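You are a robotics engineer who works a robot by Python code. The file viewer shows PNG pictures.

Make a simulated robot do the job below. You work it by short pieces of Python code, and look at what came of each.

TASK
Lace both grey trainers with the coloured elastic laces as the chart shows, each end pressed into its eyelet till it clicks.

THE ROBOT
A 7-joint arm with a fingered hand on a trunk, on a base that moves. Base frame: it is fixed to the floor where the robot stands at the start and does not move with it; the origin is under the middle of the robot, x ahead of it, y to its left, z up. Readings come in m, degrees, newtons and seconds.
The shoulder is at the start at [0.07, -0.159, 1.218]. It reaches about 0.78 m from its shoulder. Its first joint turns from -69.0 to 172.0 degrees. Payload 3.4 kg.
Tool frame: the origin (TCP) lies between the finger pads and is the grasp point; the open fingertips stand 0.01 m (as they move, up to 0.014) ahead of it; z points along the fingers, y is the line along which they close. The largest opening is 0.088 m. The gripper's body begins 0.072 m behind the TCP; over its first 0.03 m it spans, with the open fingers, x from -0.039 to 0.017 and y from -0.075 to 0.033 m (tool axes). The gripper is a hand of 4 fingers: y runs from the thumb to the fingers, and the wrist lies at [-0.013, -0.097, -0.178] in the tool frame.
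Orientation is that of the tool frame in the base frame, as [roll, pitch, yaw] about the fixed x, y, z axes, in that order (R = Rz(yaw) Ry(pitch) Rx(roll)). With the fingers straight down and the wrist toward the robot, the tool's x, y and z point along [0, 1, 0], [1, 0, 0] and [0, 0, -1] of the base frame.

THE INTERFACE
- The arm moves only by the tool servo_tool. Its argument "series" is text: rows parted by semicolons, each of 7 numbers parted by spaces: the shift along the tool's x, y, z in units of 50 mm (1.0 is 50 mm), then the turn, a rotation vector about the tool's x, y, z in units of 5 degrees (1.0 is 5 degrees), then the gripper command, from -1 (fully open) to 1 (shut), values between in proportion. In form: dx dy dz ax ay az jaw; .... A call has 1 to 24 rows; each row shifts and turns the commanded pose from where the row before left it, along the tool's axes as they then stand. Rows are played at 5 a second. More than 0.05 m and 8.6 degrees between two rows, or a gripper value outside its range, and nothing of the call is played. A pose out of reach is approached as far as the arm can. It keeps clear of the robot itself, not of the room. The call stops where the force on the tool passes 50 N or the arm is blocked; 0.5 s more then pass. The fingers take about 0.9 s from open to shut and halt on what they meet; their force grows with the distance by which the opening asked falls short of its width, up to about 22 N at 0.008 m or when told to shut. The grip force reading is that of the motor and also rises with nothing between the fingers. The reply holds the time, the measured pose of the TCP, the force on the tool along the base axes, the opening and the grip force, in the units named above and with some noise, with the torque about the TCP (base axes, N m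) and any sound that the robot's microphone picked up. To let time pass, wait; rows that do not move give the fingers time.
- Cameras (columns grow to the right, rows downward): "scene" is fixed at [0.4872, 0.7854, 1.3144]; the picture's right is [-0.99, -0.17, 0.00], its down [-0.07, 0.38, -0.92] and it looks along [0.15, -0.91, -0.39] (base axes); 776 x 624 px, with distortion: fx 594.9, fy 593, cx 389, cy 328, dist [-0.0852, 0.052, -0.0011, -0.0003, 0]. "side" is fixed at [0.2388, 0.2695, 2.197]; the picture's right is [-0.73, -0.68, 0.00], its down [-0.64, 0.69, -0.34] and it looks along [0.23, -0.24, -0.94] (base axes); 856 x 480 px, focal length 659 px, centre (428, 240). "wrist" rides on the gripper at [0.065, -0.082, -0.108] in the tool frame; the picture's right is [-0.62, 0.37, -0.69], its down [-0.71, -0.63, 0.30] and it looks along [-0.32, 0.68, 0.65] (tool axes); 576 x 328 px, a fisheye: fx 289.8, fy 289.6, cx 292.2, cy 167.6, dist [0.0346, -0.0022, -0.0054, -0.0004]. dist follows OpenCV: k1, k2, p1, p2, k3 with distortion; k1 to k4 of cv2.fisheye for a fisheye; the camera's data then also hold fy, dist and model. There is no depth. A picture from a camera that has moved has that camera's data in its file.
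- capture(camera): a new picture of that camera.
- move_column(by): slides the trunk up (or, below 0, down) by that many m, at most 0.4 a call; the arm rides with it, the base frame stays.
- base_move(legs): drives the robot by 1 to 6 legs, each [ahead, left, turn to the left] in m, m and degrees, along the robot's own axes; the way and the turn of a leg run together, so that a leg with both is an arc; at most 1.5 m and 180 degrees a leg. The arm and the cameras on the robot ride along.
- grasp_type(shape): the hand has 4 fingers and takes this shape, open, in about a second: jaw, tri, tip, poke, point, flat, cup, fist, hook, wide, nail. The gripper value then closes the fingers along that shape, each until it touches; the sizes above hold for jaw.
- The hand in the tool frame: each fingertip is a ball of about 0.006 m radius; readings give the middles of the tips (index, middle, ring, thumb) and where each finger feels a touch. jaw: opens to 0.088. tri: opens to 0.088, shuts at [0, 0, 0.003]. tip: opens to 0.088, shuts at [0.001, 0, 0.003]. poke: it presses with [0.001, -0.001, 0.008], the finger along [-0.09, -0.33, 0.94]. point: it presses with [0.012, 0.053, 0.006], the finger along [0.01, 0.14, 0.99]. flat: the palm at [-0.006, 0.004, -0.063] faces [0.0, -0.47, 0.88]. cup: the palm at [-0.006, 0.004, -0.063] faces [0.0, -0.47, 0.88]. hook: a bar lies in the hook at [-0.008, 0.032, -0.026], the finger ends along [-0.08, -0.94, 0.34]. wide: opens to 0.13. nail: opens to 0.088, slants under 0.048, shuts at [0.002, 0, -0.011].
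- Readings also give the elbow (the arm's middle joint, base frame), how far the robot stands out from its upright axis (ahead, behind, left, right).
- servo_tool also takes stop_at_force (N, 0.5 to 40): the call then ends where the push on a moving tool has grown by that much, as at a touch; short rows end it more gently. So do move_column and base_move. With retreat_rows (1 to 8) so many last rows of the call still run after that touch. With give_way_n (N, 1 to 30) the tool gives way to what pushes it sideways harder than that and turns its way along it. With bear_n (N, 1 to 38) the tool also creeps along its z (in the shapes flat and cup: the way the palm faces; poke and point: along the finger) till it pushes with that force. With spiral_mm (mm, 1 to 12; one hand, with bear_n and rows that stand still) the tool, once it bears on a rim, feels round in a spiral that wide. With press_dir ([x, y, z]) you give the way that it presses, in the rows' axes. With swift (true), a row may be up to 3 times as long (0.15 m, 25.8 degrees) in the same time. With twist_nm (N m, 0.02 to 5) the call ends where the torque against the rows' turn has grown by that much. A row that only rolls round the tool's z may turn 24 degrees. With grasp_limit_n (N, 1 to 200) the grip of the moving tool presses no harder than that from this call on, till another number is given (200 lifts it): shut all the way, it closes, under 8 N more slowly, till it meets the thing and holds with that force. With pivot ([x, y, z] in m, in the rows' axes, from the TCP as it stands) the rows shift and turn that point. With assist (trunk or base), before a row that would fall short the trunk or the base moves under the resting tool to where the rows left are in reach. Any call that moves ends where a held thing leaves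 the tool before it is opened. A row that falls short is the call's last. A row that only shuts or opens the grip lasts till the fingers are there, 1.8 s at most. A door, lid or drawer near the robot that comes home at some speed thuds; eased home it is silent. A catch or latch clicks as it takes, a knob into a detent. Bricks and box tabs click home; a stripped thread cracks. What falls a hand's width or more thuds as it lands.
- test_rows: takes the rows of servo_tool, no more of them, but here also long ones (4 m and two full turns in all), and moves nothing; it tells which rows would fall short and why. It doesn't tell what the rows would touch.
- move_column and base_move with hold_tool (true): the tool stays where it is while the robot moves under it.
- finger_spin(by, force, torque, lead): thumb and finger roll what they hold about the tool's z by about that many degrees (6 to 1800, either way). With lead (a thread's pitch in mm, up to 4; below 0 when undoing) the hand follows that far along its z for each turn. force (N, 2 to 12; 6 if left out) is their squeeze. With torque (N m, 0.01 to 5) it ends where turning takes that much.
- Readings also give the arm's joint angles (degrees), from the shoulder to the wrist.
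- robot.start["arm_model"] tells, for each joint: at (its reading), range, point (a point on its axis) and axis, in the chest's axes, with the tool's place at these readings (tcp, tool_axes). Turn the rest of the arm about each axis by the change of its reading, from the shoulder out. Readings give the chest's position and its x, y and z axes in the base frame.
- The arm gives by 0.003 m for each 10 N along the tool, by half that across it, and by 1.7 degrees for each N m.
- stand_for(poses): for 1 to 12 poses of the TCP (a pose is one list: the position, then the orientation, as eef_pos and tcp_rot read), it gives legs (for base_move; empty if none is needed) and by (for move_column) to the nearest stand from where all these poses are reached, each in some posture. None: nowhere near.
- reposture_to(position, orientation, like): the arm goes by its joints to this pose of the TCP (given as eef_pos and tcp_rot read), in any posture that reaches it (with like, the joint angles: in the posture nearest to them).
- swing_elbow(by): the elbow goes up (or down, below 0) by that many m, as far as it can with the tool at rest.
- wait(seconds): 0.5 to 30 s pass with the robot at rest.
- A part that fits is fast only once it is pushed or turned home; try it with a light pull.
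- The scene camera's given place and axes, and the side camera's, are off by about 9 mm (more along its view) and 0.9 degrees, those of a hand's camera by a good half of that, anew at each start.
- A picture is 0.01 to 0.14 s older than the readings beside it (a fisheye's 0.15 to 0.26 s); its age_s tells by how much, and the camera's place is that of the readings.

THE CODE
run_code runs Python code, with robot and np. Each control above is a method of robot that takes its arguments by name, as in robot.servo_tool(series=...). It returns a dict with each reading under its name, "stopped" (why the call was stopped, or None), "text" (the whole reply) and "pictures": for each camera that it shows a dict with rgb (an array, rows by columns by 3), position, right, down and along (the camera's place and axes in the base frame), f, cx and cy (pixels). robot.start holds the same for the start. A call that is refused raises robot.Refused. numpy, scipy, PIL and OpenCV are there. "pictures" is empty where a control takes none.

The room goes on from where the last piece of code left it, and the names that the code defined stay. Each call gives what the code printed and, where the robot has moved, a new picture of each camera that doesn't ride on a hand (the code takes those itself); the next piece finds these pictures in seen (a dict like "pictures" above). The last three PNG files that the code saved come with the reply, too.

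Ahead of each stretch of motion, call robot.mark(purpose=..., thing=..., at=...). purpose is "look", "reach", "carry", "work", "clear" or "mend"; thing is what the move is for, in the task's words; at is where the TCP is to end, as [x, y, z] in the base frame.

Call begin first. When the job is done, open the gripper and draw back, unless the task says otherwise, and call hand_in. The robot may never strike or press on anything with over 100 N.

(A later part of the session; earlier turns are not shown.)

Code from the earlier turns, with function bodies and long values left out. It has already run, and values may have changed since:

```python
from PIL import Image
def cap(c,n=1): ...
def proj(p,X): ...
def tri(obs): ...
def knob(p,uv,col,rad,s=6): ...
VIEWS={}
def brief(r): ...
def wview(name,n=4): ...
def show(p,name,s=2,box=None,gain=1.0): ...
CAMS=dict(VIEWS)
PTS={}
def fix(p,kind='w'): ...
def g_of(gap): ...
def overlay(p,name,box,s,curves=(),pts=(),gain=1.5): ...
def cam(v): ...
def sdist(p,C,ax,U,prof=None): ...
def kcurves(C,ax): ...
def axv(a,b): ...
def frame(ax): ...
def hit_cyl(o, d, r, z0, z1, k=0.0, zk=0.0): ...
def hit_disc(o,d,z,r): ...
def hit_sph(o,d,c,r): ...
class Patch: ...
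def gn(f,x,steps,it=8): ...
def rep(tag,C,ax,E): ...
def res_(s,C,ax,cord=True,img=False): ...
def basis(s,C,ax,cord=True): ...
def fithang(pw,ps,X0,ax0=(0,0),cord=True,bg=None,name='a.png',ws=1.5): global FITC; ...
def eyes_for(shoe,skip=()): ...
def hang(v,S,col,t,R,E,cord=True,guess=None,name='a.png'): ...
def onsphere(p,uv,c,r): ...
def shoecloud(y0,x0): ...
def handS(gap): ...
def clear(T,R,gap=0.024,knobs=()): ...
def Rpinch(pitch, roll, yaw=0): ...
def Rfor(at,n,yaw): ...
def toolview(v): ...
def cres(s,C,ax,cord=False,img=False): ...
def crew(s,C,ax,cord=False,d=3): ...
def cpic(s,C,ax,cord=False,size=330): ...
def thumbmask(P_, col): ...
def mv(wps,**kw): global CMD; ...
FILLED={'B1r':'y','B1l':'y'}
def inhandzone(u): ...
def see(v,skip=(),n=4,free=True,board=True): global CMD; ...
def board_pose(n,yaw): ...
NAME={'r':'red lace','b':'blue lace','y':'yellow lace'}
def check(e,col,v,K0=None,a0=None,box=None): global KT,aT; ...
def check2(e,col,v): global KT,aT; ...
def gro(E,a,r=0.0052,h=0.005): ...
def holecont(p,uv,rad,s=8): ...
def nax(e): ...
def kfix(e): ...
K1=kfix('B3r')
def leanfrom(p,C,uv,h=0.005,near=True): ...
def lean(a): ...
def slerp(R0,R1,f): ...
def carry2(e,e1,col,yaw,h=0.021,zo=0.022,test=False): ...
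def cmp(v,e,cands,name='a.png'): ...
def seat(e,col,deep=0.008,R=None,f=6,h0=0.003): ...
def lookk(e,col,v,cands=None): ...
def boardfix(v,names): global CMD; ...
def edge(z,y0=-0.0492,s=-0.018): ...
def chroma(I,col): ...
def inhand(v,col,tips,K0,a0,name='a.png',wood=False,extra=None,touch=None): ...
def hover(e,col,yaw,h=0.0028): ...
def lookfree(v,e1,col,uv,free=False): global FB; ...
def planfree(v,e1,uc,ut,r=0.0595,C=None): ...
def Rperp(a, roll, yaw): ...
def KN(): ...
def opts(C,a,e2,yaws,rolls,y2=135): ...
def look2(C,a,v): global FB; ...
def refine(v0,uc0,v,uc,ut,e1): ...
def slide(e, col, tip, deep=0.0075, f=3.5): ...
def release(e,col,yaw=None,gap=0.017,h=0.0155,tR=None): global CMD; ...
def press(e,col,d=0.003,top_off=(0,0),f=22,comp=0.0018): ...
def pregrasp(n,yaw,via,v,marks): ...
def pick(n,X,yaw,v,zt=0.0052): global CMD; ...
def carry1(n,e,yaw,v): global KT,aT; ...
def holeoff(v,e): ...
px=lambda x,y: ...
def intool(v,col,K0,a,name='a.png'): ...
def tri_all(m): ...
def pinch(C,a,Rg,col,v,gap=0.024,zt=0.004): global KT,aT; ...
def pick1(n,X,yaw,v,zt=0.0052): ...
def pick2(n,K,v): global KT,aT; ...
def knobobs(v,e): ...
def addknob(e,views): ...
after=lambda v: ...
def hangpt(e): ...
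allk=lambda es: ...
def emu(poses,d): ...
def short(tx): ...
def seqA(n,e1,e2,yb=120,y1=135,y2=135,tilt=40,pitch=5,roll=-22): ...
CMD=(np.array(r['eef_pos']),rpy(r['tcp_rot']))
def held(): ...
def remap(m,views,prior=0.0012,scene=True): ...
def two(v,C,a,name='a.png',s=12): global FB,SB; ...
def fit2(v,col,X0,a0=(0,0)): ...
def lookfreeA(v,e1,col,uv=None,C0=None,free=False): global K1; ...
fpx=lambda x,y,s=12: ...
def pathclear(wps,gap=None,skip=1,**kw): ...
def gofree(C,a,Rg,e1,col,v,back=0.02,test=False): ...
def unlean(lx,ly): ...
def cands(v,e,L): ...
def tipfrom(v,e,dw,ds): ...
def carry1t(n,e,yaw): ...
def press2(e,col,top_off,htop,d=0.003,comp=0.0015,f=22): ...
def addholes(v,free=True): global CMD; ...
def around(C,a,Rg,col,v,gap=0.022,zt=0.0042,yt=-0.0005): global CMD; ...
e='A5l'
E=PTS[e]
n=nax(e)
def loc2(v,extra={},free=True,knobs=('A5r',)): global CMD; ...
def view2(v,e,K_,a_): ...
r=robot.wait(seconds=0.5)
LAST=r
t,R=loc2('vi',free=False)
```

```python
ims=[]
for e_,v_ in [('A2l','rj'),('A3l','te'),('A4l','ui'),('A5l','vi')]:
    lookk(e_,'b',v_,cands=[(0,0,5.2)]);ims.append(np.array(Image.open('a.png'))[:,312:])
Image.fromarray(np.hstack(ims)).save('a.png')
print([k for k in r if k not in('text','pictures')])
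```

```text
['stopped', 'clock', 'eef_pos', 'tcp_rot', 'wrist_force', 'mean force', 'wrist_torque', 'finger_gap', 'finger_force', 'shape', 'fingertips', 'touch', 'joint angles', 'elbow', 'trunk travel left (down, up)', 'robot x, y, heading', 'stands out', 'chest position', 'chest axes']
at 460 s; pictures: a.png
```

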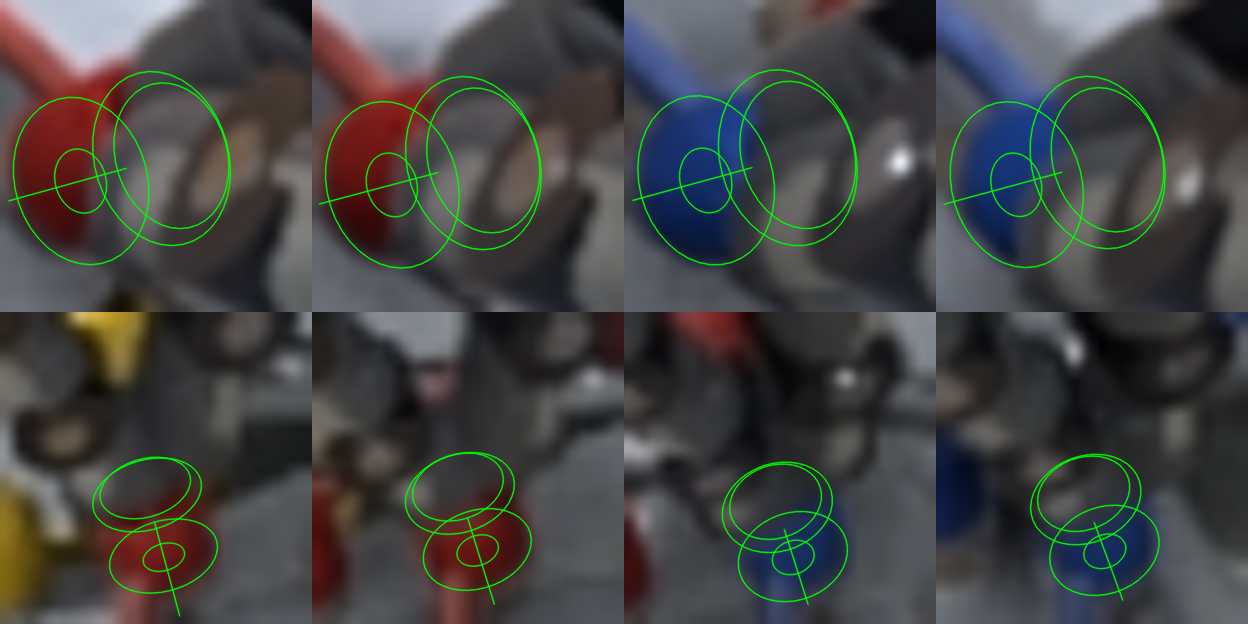

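```python
T,R=CMD;P0=np.array(LAST['eef_pos'])
robot.mark(purpose='work',thing=NAME['b'],at=(P0-n*0.001).tolist())
r=mv([(T-n*0.003+np.array([0,0.0006,0]),R,None)],v=0.0015,ease=False,hold=3);print('snap' in r['text'],'sank',round((P0-np.array(r['eef_pos']))@n*1000,1),r['fingertips'],r.get('mean force'))
see('vj',skip=[e],free=False);CAMS['s_vj']=cap('scene',4);t,R=loc2('vj',free=False)
ims=[]
for v_ in ('vi','vj'): lookk(e,'b',v_,cands=[(0,0,5.2)]);ims.append(np.array(Image.open('a.png')))
Image.fromarray(np.hstack(ims)).save('a.png')
```

```text
{'stopped': None, 'clock': 461.4, 'eef_pos': [0.6606, 0.1734, 0.9174], 'tcp_rot': [-164.4, 15.1, 123.9], 'wrist_force': [2.6, 6.0, 14.7], 'finger_gap': 0.0001, 'finger_force': 5.0, 'joint angles': [142.4, 1.7, -14.7, 105.4, -132.5, 17.3, 89.0]}
   >> mean force: [2.8, 6.7, 15.06] | joints allow a turn about the tool's z of: [210.0, -170.0]
False sank 0.0 [[0.0026, -0.0005, 0.0024], [-0.0063, -0.0027, -0.046], [-0.0208, -0.0052, -0.0518], [-0.0019, -0.0064, 0.0037]] [2.8, 6.7, 15.06]
vj marks 0 of 0 res None true-eef [ 0.3  0.4 -0.2] true-cmd [1.  5.4 9.1]
{'HL00': [0.3, 0.1], 'HL01': [0.1, -0.4], 'HL10': [-0.4, 0.2], 'HL11': [-0.2, -0.1], 'HL20': [-0.1, 0.3], 'HL21': [-0.0, -0.1], 'HL30': [0.7, 0.1], 'HL31': [0.6, -0.7], 'HL40': [-0.3, -0.1], 'HL41': [-0.3, 0.4]} true-eef [ 0.9  0.2 -0.2]
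at 461 s; pictures: scene, side, a.png
```

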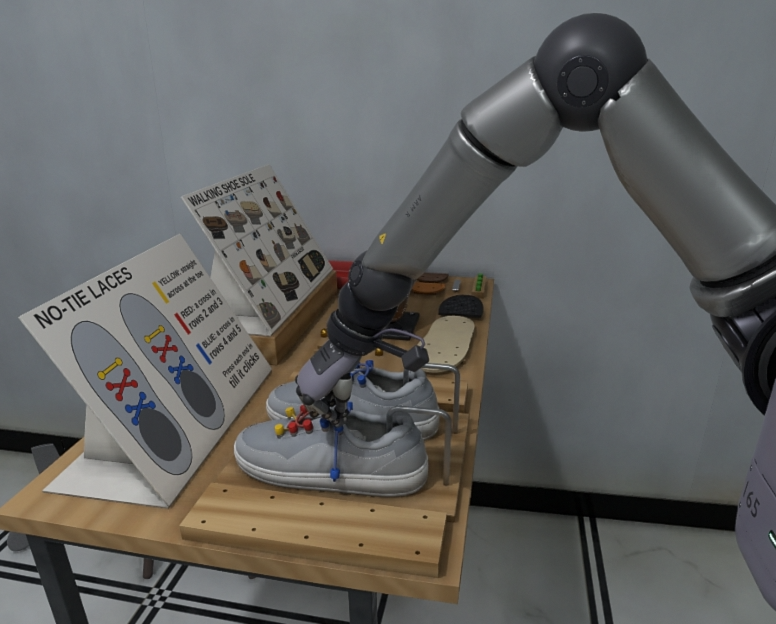

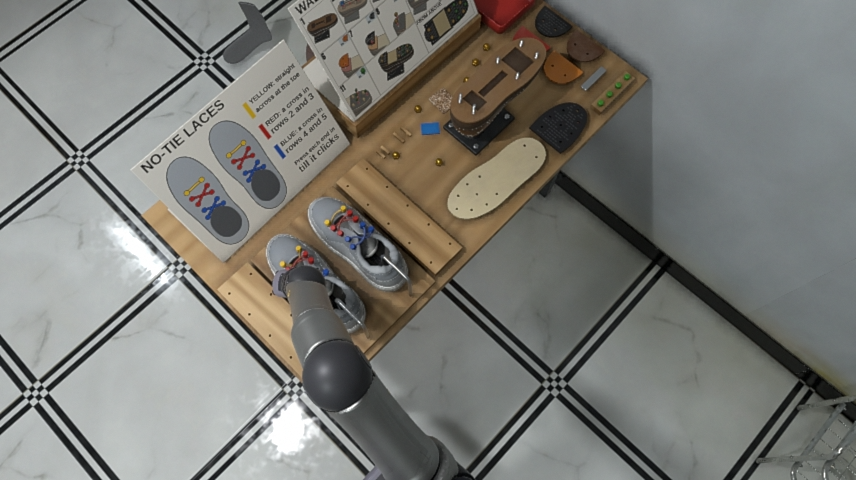

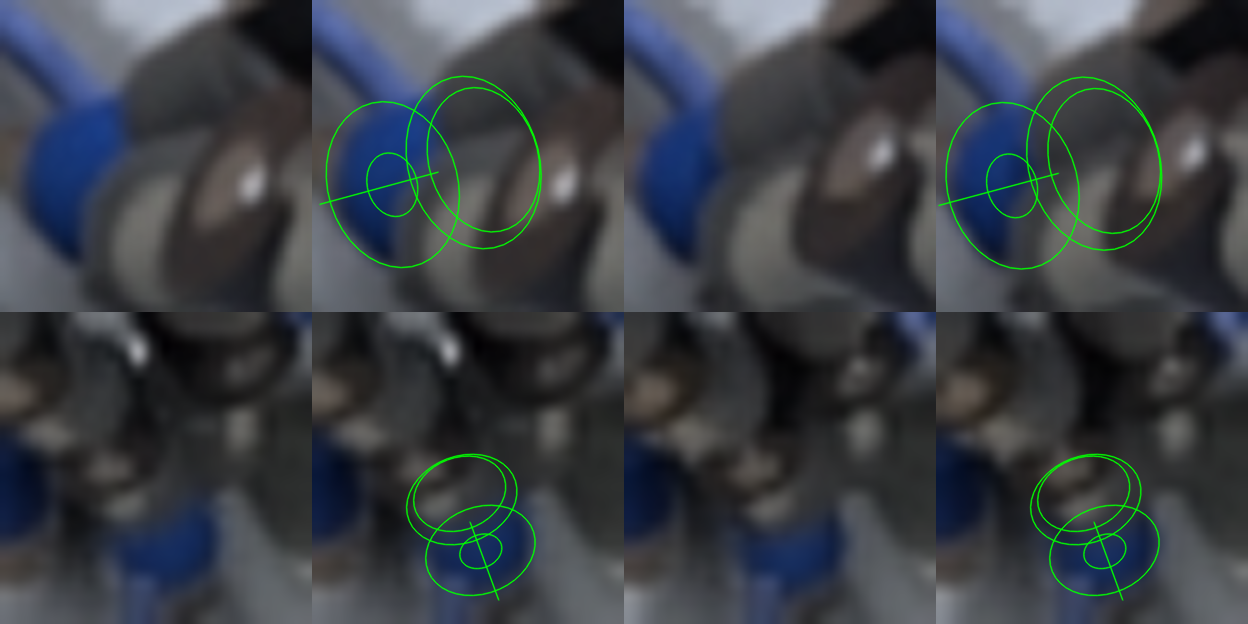

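```python
FILLED['A5l']='b'
def lookfreeB(v,e1,col,uv=None,C0=None,free=False):
    global K1
    see(v,free=False,n=6);loc2(v,free=free);CAMS['s_'+v]=cap('scene',6);p=cam(v);q=fix(CAMS['s_'+v],'sc');K1=kfix(e1)
    if uv is None: uv=proj(p,C0)[0]
    k=knob(p,uv,col,9.5);k=knob(p,k[0],col,9.5);X=onsphere(p,k[0],K1,0.059) if C0 is None else C0;ks=knob(q,proj(q,X)[0],col,5.2);X,res=tri([(p,k[0]),(q,ks[0])]);print('tri',X,res)
    fits=sorted([fit2(v,col,X,a0) for a0 in [(0,0),(0,-0.4),(-0.3,-0.3),(0.3,-0.3),(0,0.4),(0.3,0.4)]],key=lambda x:x[2]);print([(lean(f_[1]).tolist(),round(f_[2])) for f_ in fits])
    C,a,_=fits[0];print(C,'lean',lean(a),'cord',round(np.linalg.norm(C-K1)*1000,1));two(v,C,a);return C,a
C,a=lookfreeB('vk','A5l','b',uv=(426/2,217/2+60))
for y2 in (125,140): print(y2);opts(C,a,'A4r',[-3,1],[-18,-22,-26],y2=y2)
```

```text
vk marks 0 of 0 res None true-eef [ 0.3  0.4 -0.2] true-cmd [1.  5.4 9.1]
{'HL00': [0.3, 0.1], 'HL01': [0.1, -0.4], 'HL10': [-0.4, 0.2], 'HL11': [-0.2, -0.1], 'HL20': [-0.1, 0.3], 'HL21': [-0.0, -0.1], 'HL30': [0.7, 0.1], 'HL31': [0.6, -0.7], 'HL40': [-0.3, -0.1], 'HL41': [-0.3, 0.4]} true-eef [ 0.9  0.2 -0.2]
tri [0.6618 0.1933 0.8491] [array([-0.3, -0. ]), array([-0.1, -0.1])]
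[([-8.0, -5.0], 85), ([-10.0, -4.0], 85), ([-7.0, -6.0], 85), ([-7.0, -4.0], 88), ([-9.0, 7.0], 94), ([-9.0, 7.0], 97)]
[0.6617 0.1929 0.8499] lean [-8. -5.] cord 59.8
125
-3 -18 pitch 7 {'itip': 2, 'idip': 7, 'ttip': 6, 'ringk': -1} [-0.4  -0.01 -0.92] | {'itip': 1, 'ttip': -3, 'tip': 3}
-3 -22 pitch 7 {'itip': 2, 'idip': 8, 'ttip': 6, 'ringk': 2} [-0.46 -0.01 -0.89] | {'itip': 1, 'ttip': -3, 'tip': 2}
-3 -26 pitch 7 {'itip': 2, 'ttip': 6, 'ringk': 6} [-0.52 -0.01 -0.85] | {'itip': 1, 'ttip': -4, 'tip': 1}
1 -18 pitch 8 {'itip': 3, 'ttip': 4, 'ringk': 0} [-0.39  0.   -0.92] | {'itip': 1, 'ttip': -3, 'tip': 2}
1 -22 pitch 8 {'itip': 3, 'ttip': 4, 'ringk': 3} [-0.45  0.   -0.89] | {'itip': 1, 'ttip': -4, 'tip': 2}
1 -26 pitch 8 {'itip': 3, 'ttip': 4, 'ringk': 7} [-0.51  0.   -0.86] | {'itip': 1, 'ttip': -4, 'tip': 1}
140
-3 -18 pitch 7 {'itip': 2, 'idip': 7, 'ttip': 6, 'ringk': -1} [-0.4  -0.01 -0.92] | {'itip': 0, 'ttip': 0, 'tip': 4}
-3 -22 pitch 7 {'itip': 2, 'idip': 8, 'ttip': 6, 'ringk': 2} [-0.46 -0.01 -0.89] | {'itip': 0, 'ttip': 0, 'tip': 3}
-3 -26 pitch 7 {'itip': 2, 'ttip': 6, 'ringk': 6} [-0.52 -0.01 -0.85] | {'itip': 0, 'ttip': 0, 'tip': 2}
1 -18 pitch 8 {'itip': 3, 'ttip': 4, 'ringk': 0} [-0.39  0.   -0.92] | {'itip': 0, 'ttip': 0, 'tip': 4}
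1 -22 pitch 8 {'itip': 3, 'ttip': 4, 'ringk': 3} [-0.45  0.   -0.89] | {'itip': 0, 'ttip': 0, 'tip': 3}
1 -26 pitch 8 {'itip': 3, 'ttip': 4, 'ringk': 7} [-0.51  0.   -0.86] | {'itip': 0, 'ttip': 0, 'tip': 2}
at 461 s; pictures: a.png
```

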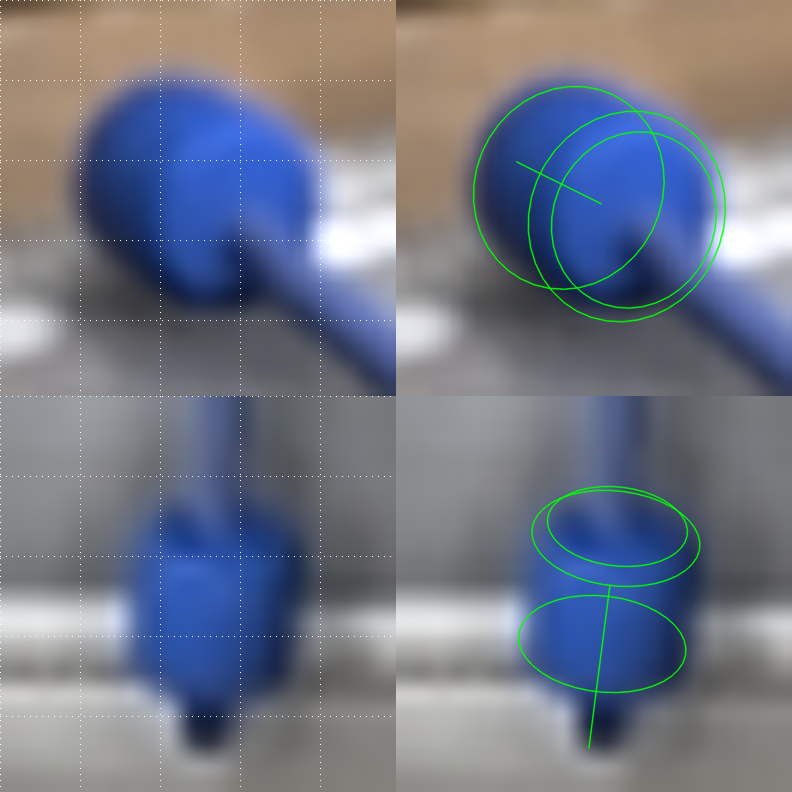

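```python
e2='A4r';E2=PTS[e2];n2=nax(e2);at=np.array([-0.48,0,-0.877])
for yw in (135,145,150,155,160,170):
    R2=Rfor(at,n2,yw);T2=E2+n2*0.0108-R2@[0,-0.001,0.004]
    H=handS(0.016);d={k:round((min(np.linalg.norm(T2+R2@np.array(H[k][:3])-kfix(m)) for m in FILLED)-H[k][3]-0.007)*1000) for k in ('itip','ttip','tip','idip')}
    print(yw,[{k:x for k,x in clear(T2,R2,g,KN()).items() if x<9 or (k=='cam' and x<45)} for g in (0.009,0.016)],'to knobs',d)
for yw in (-2,1):
    Rg,pt=Rperp(a,-23,yw);print(pt);gofree(C,a,Rg,'A5l','b','vl',test=True)
```

```text
135 [{'itip': 2, 'ttip': 1, 'tip': 5}, {'itip': 3, 'ttip': 0, 'tip': 5}] to knobs {'itip': 7, 'ttip': 0, 'tip': 5, 'idip': 20}
145 [{'itip': 2, 'ttip': 2, 'tip': 5}, {'itip': 3, 'ttip': 1, 'tip': 5}] to knobs {'itip': 10, 'ttip': 1, 'tip': 5, 'idip': 22}
150 [{'itip': 1, 'ttip': 3, 'tip': 6}, {'itip': 2, 'ttip': 2, 'tip': 6}] to knobs {'itip': 11, 'ttip': 2, 'tip': 6, 'idip': 23}
155 [{'itip': 1, 'ttip': 3, 'tip': 6}, {'itip': 2, 'ttip': 3, 'tip': 7}] to knobs {'itip': 12, 'ttip': 3, 'tip': 7, 'idip': 23}
160 [{'itip': 1, 'ttip': 3, 'tip': 7, 'cam': 41}, {'itip': 2, 'ttip': 4, 'tip': 7, 'cam': 41}] to knobs {'itip': 13, 'ttip': 4, 'tip': 7, 'idip': 22}
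170 [{'itip': 0, 'ttip': 3, 'tip': 8, 'cam': 20}, {'itip': 1, 'ttip': 5, 'cam': 20}] to knobs {'itip': 15, 'ttip': 6, 'tip': 9, 'idip': 22}
8
path {} end {'itip': 3, 'idip': 9, 'ttip': 6, 'ringk': 4} [-0.47  0.01 -0.88]
ok
8
path {} end {'itip': 4, 'idip': 11, 'ttip': 5, 'tip': 11, 'ringk': 5} [-0.47  0.   -0.89]
ok
at 461 s; pictures: scene, side
```

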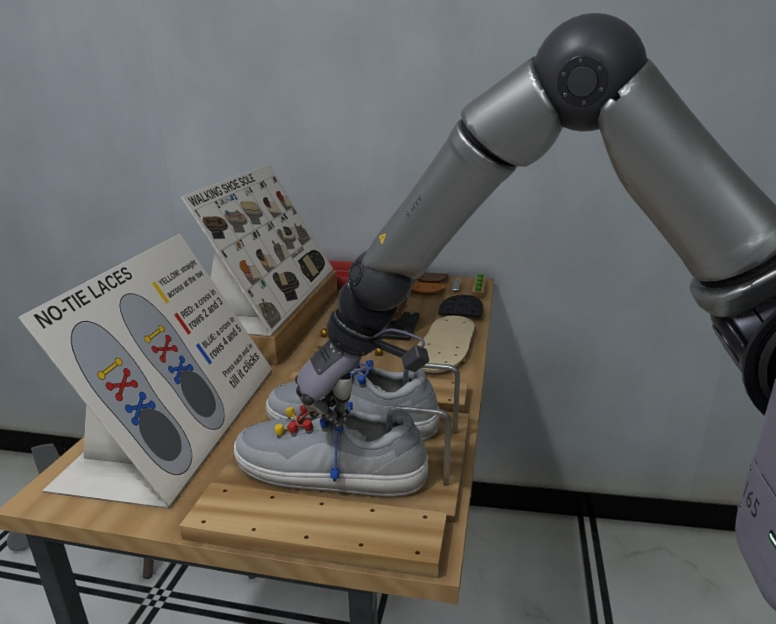

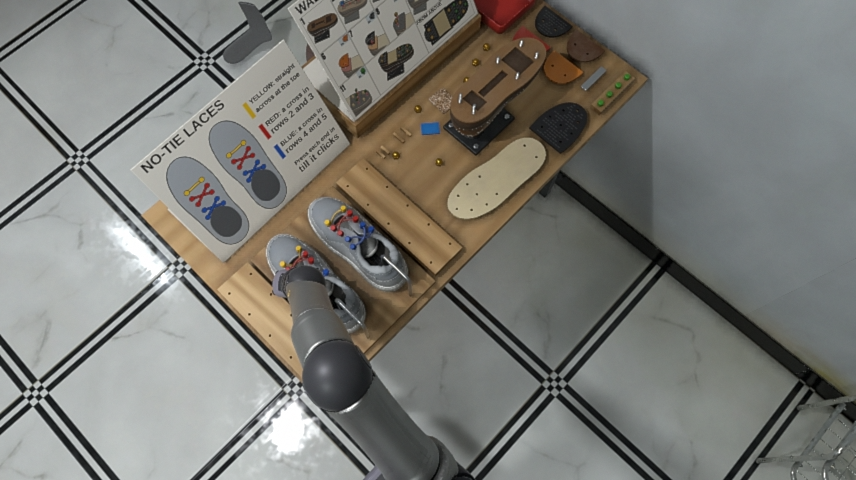

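```python
Rg=Rpinch(8,-23,0)
if gofree(C,a,Rg,'A5l','b','vl'):
    C0_,a0_=C,a
    C,a=lookfreeB('vl','A5l','b',C0=C,free=True)
    show(VIEWS['vl'],'b.png',2,(0,60,400,328),gain=1.3)
```

```text
path {} end {'itip': 3, 'idip': 10, 'ttip': 5, 'tip': 11, 'ringk': 4} [-0.47  0.   -0.88]
{'stopped': None, 'clock': 464.1, 'eef_pos': [0.659, 0.2043, 0.8723], 'tcp_rot': [171.3, 22.6, 86.9], 'wrist_force': [0.1, -0.6, -0.6], 'finger_gap': 0.0237, 'finger_force': 0.0, 'joint angles': [134.7, 21.0, 10.5, 121.0, -143.0, -47.2, 114.7]}
   >> joints allow a turn about the tool's z of: [110.0, -180.0]
vl marks 0 of 0 res None true-eef [-0.3 -0.3 -0.6] true-cmd [-0.9 -0.  -0.4]
{'HL00': [0.1, -0.5], 'HL01': [0.1, -0.2], 'HL10': [-0.7, -0.0], 'HL11': [0.2, 0.3], 'HL20': [-0.2, 0.2], 'HL21': [0.1, 0.5], 'HL30': [0.2, -0.3], 'HL31': [-0.0, -0.1]} true-eef [ 1.2 -1.1  0.7]
tri [0.6608 0.1947 0.85  ] [array([0.2, 0.1]), array([-0. ,  0.1])]
[([-10.0, 1.0], 119), ([-10.0, 1.0], 120), ([-11.0, 0.0], 121), ([-10.0, -2.0], 122), ([-17.0, 28.0], 193), ([-15.0, 29.0], 202)]
[0.6612 0.1935 0.8506] lean [-10.   1.] cord 59.4
at 464 s; pictures: scene, side, a.png, b.png
```

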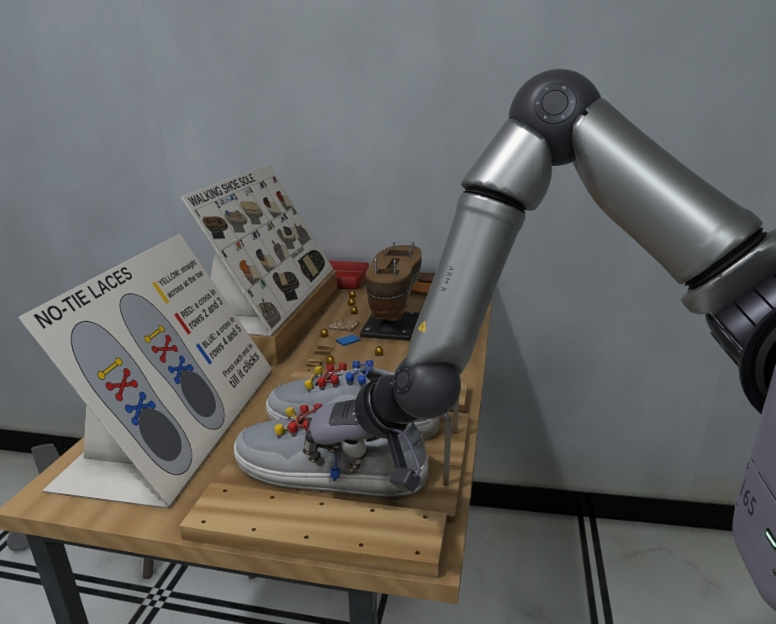

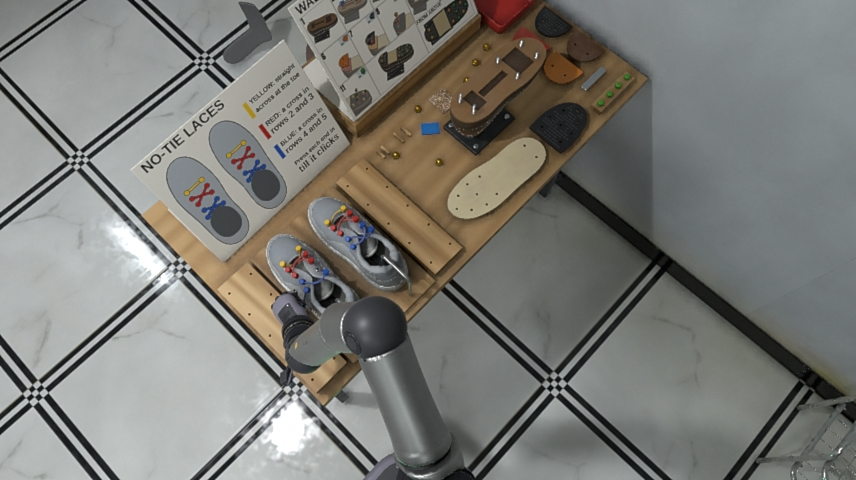

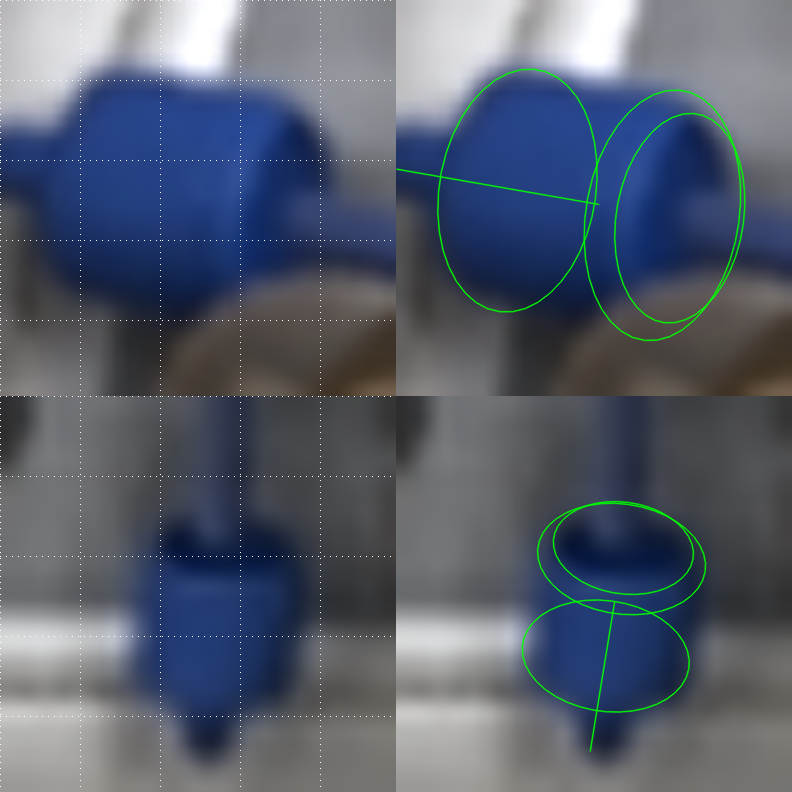

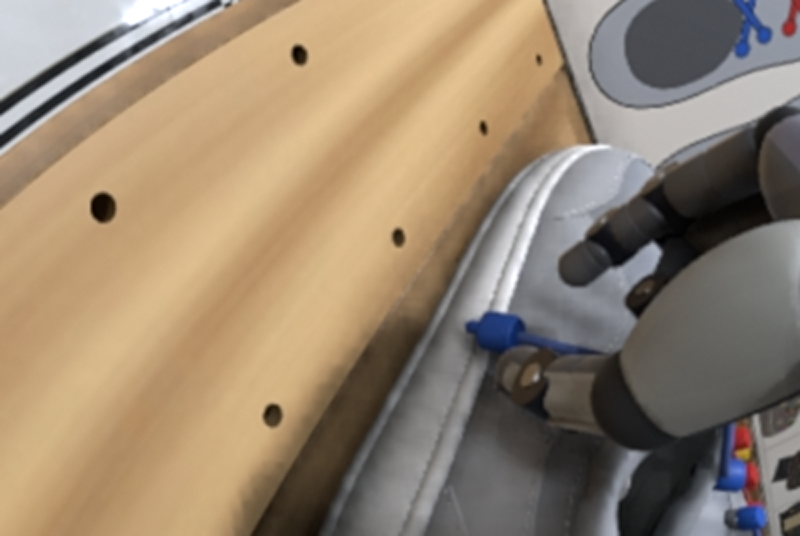

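```python
C=np.array([0.6614,0.1932,0.8501]);a=unlean(-9,-2);Rg=Rpinch(9,-23,1)
def around2(C,a,Rg,col,v,gap=0.022,zt=0.0038,yt=-0.0005):
    Tg=C-Rg@[0.0003,yt,zt];print({k:x for k,x in clear(Tg,Rg,gap,KN()).items() if x<12},(Rg.T@a).round(2))
    rt=mv([(Tg,Rg,g_of(gap))],v=0.005,test=True)['text']
    if not rt.startswith('every'): print(short(rt));return
    robot.mark(purpose='reach',thing=NAME[col],at=Tg.tolist())
    mv([(Tg,Rg,g_of(gap))],v=0.005,stop_at_force=4)
    see(v,free=False);t,R=loc2(v,free=False);print('knob in tool by map',(R.T@(C-t)*1000).round(1))
    K=intool(v,col,R.T@(C-t),R.T@a,name='b.png');return K
K=around2(C,a,Rg,'b','vm');print(LAST['fingertips'],LAST.get('touch'))
```

```text
{'itip': 4, 'idip': 11, 'ttip': 5, 'tip': 11, 'ringk': 5} [-0.42 -0.   -0.91]
{'stopped': None, 'clock': 465.7, 'eef_pos': [0.6588, 0.1964, 0.8541], 'tcp_rot': [170.5, 22.3, 87.1], 'wrist_force': [-0.1, 1.3, 1.0], 'finger_gap': 0.0224, 'finger_force': 0.1, 'joint angles': [130.9, 23.3, 10.2, 119.9, -148.8, -48.9, 117.2]}
   >> touch: [-, -, -, [-0.0037, -0.0193, 0.0107]] | joints allow a turn about the tool's z of: [110.0, -180.0]
vm marks 0 of 0 res None true-eef [ 0.1 -0.1 -0.3] true-cmd [-2.4  1.9  0.1]
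{'HL00': [0.3, -0.2], 'HL01': [-0.0, -0.5], 'HL10': [-0.6, 0.0], 'HL11': [0.2, 0.4], 'HL20': [-0.1, 0.2], 'HL21': [0.1, 0.5], 'HL30': [0.2, -0.3], 'HL31': [-0.2, -0.0]} true-eef [ 2.1 -0.7  0.7]
knob in tool by map [-0.5 -0.3  5.3]
knob in tool [-0.6  0.2  5.3]
[[0.0, 0.018, 0.0042], [-0.0074, -0.0028, -0.0395], [-0.0211, -0.0062, -0.0462], [-0.0003, -0.017, 0.0019]] [None, None, None, [-0.0037, -0.0193, 0.0107]]
at 466 s; pictures: scene, side, b.png
```

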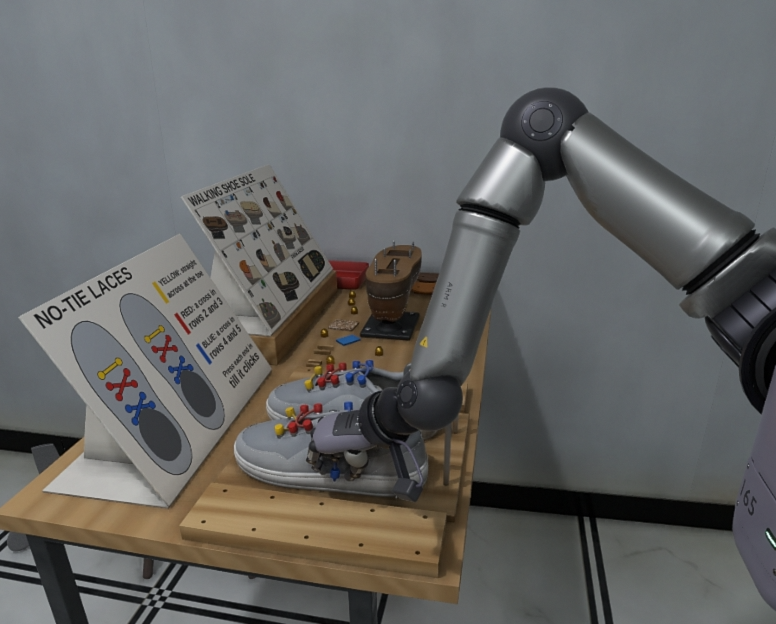

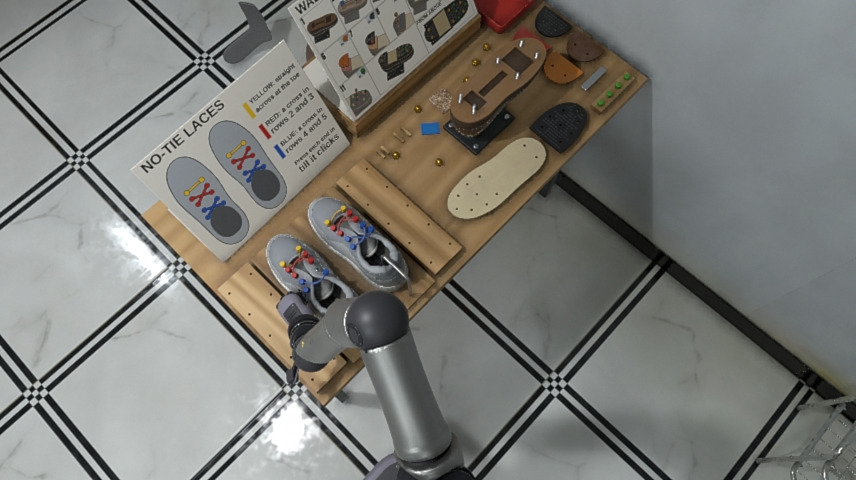

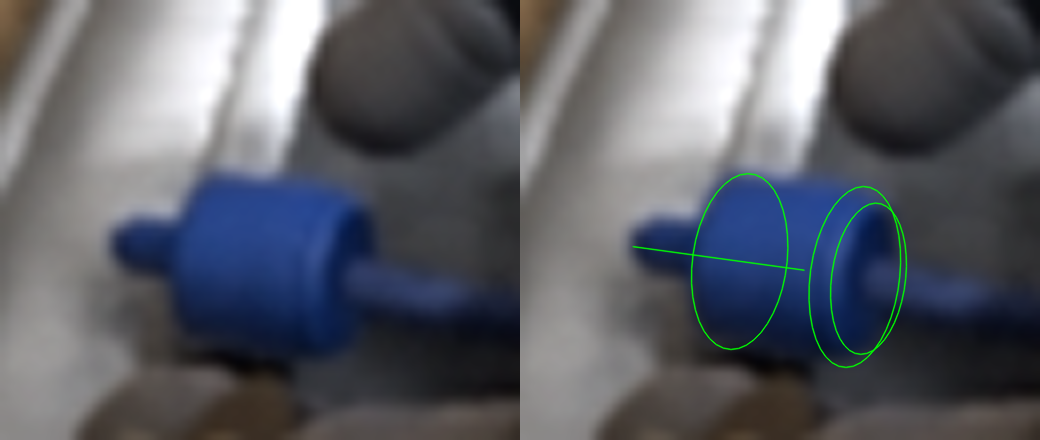

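```python
T,R=CMD
r=mv([(T+R@[-0.0008,0.0002,0.0008],R,1.0)],nmin=1,grasp_limit_n=6,hold=2);print(r['fingertips'],held())
wview('vn',4);KT,aT=inhand('vn','b',LAST['fingertips'],K,R.T@a,name=None)
pt=toolview('vn');Image.fromarray(np.hstack([overlay(pt,None,(240,185,305,240),8,cs,gain=1.8) for cs in ([],kcurves(KT,aT))])).save('a.png')
for yw in (148,152): carry2('A4r','A5l','b',yw,h=0.0195,zo=0.024,test=True)
```

```text
{'stopped': None, 'clock': 466.9, 'eef_pos': [0.6595, 0.1944, 0.8535], 'tcp_rot': [170.5, 22.4, 87.1], 'wrist_force': [0.6, 1.2, -0.3], 'finger_gap': 0.0069, 'finger_force': 3.1, 'joint angles': [130.7, 23.4, 10.2, 119.7, -148.9, -48.8, 117.2]}
   >> mean force: [-0.74, 1.35, 0.41] | touch: [[0.0013, 0.0041, 0.003], -, -, [-0.0004, -0.0089, 0.0048]] | joints allow a turn about the tool's z of: [110.0, -180.0]
[[0.0005, 0.0069, 0.0028], [-0.0072, -0.0026, -0.043], [-0.021, -0.0065, -0.0486], [0.0014, -0.0128, 0.003]] True
in hand: centre [-0.8 -2.6  3.6] axis [-0.38 -0.06 -0.92] tip [ 4.5 -1.8 16.6] cost 26.9 mid [ 0.2 -2.4  3.9]
cord [45, 28, 31, 55, 59] clear [('itip', 9), ('ttip', 14), ('ttip', 16), ('ttip', 11), ('ttip', 8)]
every row is in reach
cord [45, 28, 31, 55, 59] clear [('itip', 9), ('ttip', 14), ('ttip', 16), ('ttip', 11), ('itip', 8)]
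every row is in reach
at 467 s; pictures: scene, side, a.png
```

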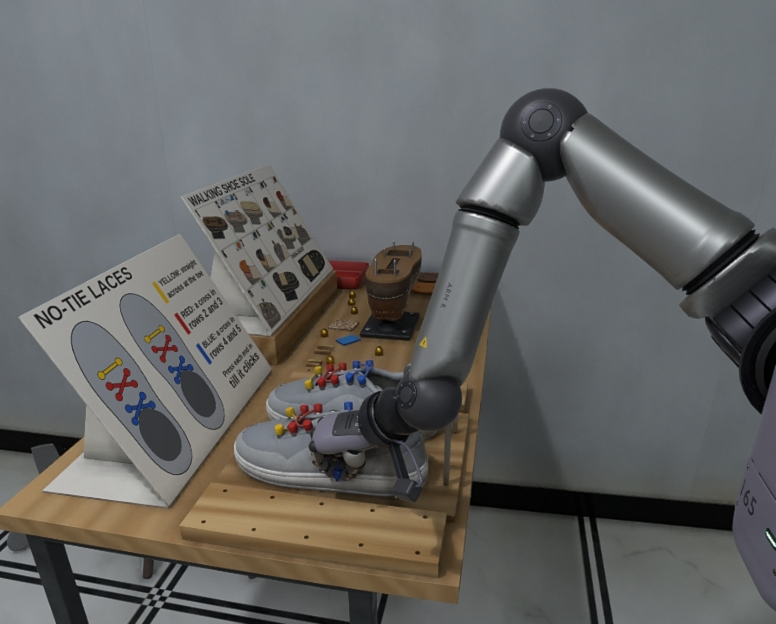

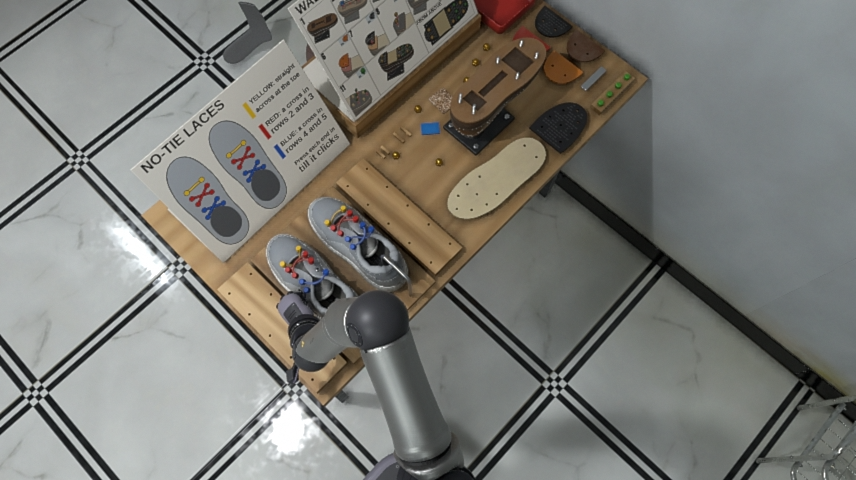

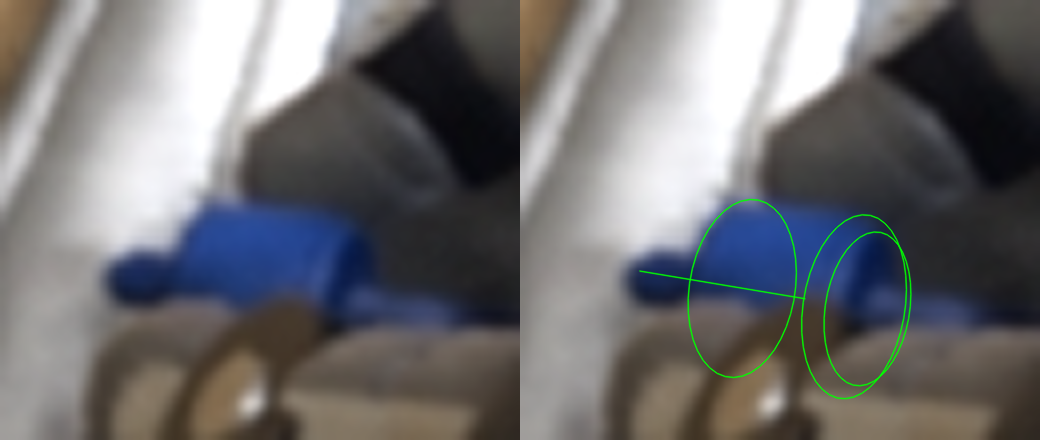

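```python
KT=np.array([-0.0005,-0.002,0.0038]);aT=np.array([-0.39,-0.02,-0.92]);aT/=np.linalg.norm(aT)
e='A4r';E=PTS[e];n=nax(e)
r=carry2(e,'A5l','b',150,h=0.0185,zo=0.024)
see('vo',skip=[e],free=False);CAMS['s_vo']=cap('scene',4);t,R=loc2('vo');print(LAST.get('touch'),held());holeoff('vo',e)
view2('vo',e,KT,aT);print(clear(t-n*0.009,R,0.016,KN()))
```

```text
cord [45, 29, 31, 55, 58] clear [('itip', 9), ('ttip', 14), ('ttip', 16), ('ttip', 10), ('ttip', 7)]
every row is in reach
{'stopped': None, 'clock': 470.9, 'eef_pos': [0.6799, 0.1178, 0.9191], 'tcp_rot': [164.2, 7.9, 142.1], 'wrist_force': [-1.0, -0.6, -0.2], 'finger_gap': 0.0051, 'finger_force': 3.5, 'joint angles': [141.6, 49.4, -4.3, 88.8, -147.6, 39.1, 58.1]}
   >> touch: [[-0.0002, 0.0025, 0.0041], -, -, [-0.0005, -0.0081, 0.0041]] | joints allow a turn about the tool's z of: [270.0, -260.0]
[[0.0008, 0.0071, 0.0034], [-0.0065, -0.003, -0.0462], [-0.0208, -0.0048, -0.0502], [-0.0008, -0.0127, 0.003]]
vo marks 0 of 0 res None true-eef [-0.3 -0.3 -0.4] true-cmd [-1.2  1.1 -1.1]
{'HL00': [0.1, -0.2], 'HL10': [-0.2, 0.1], 'HL20': [-0.0, -0.0], 'HL30': [0.4, 0.2], 'HL41': [-0.2, -0.1]} true-eef [-0.4  0.1  0.2]
[[-0.0002, 0.0025, 0.0041], None, None, [-0.0005, -0.0081, 0.0041]] True
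hole px [2.8 0.9] contrast 15 off mm [ 1.  -0.7  1.1]
{'itip': 0, 'idip': 11, 'ipip': 33, 'imcp': 65, 'ttip': 0, 'tip': 4, 'tmcp': 30, 'tbase': 53, 'mid': 35, 'ring': 47, 'midk': 37, 'ringk': 45, 'palm': 64, 'palm2': 71, 'cuff': 67, 'wrist': 85, 'cam': 65}
at 471 s; pictures: scene, side, a.png, b.png
```

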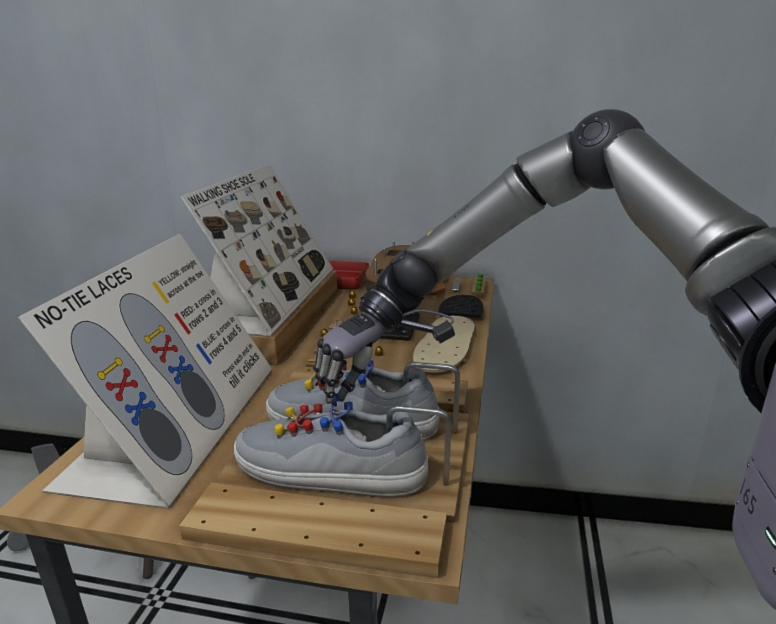

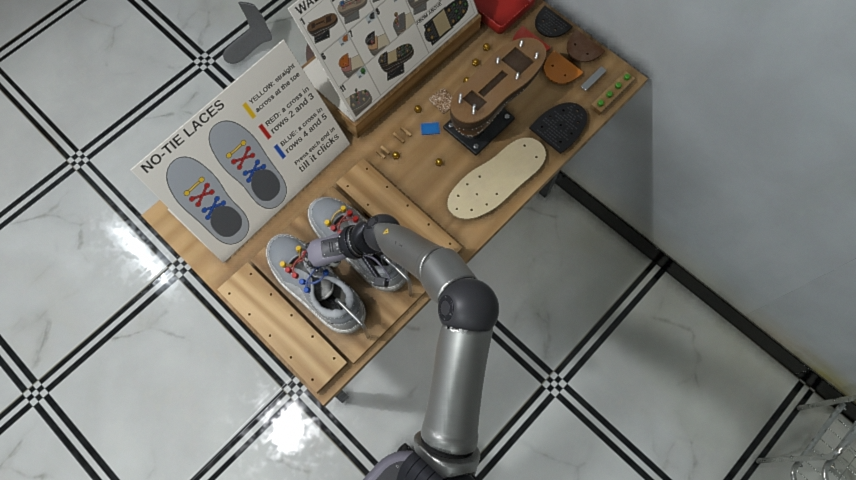

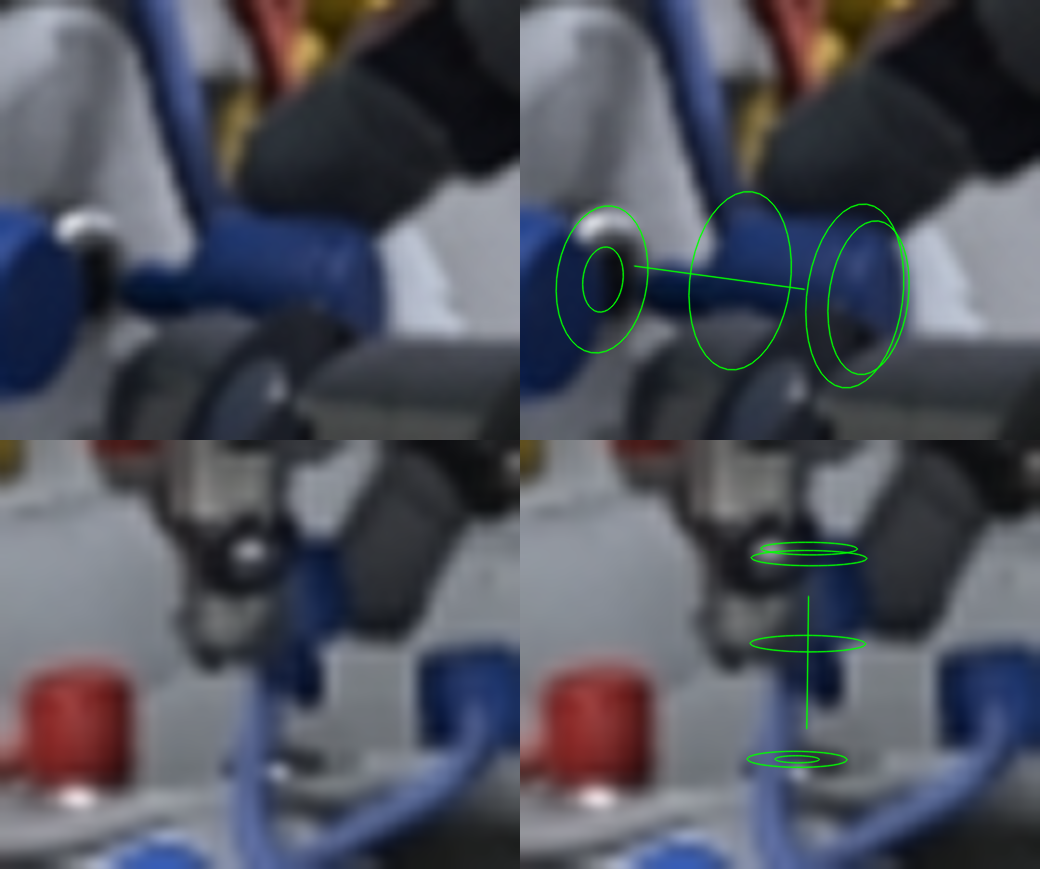

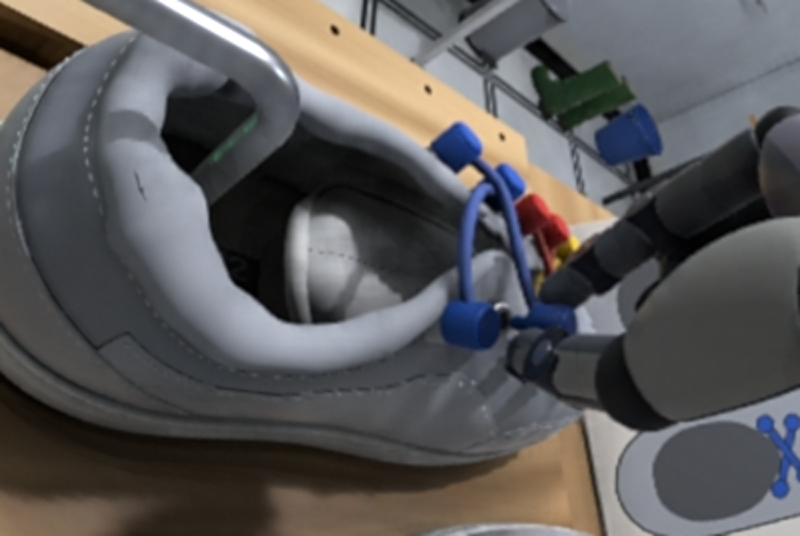

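```python
X=tipfrom('vo',e,(31,7),(28,-52));print(n,'in tool',(R.T@(X-t)*1000).round(1))
tipT=R.T@(X-n*0.0004-t);aT=np.array([-0.37,0.03,-0.93]);aT/=np.linalg.norm(aT);KT=tipT+aT*0.014;print(KT*1000,lean(R@aT),lean(n))
K_,a_=KT.copy(),aT.copy()
hover(e,'b',None,h=0.003)
see('vp',skip=[e],free=False);CAMS['s_vp']=cap('scene',4);t,R=loc2('vp');print(LAST.get('touch'),held())
print('tip by old pose',((t+R@tipT-E)*1000).round(1));view2('vp',e,KT,aT)
```

```text
tip [-2.8 -2.3  5. ] [[0.5, 0.1], [0.1, 0.2]]
[ 0.0404 -0.3743  0.9264] in tool [ 4.8 -4.  14.7]
[-0.2517 -3.5359  2.1025] [  3. -19.] [  2. -22.]
{'stopped': None, 'clock': 471.7, 'eef_pos': [0.6823, 0.1183, 0.917], 'tcp_rot': [164.3, 7.9, 141.9], 'wrist_force': [0.1, -0.7, 0.3], 'finger_gap': 0.0051, 'finger_force': 2.9, 'joint angles': [140.6, 47.2, -5.5, 88.4, -143.3, 40.2, 55.7]}
   >> touch: [[0.0002, 0.0034, 0.0043], -, -, [-0.0012, -0.0085, 0.0039]] | joints allow a turn about the tool's z of: [260.0, -260.0]
vp marks 0 of 0 res None true-eef [-0.2  0.1  0. ] true-cmd [-0.3 -0.6 -0.4]
{'HL00': [0.2, -0.1], 'HL10': [-0.4, 0.0], 'HL20': [-0.0, 0.0], 'HL30': [0.6, 0.1], 'HL41': [-0.2, -0.1]} true-eef [-0.4  0.9  1.4]
[[0.0002, 0.0034, 0.0043], None, None, [-0.0012, -0.0085, 0.0039]] True
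tip by old pose [-0.3 -1.   3.6]
at 472 s; pictures: scene, side, a.png, b.png
```

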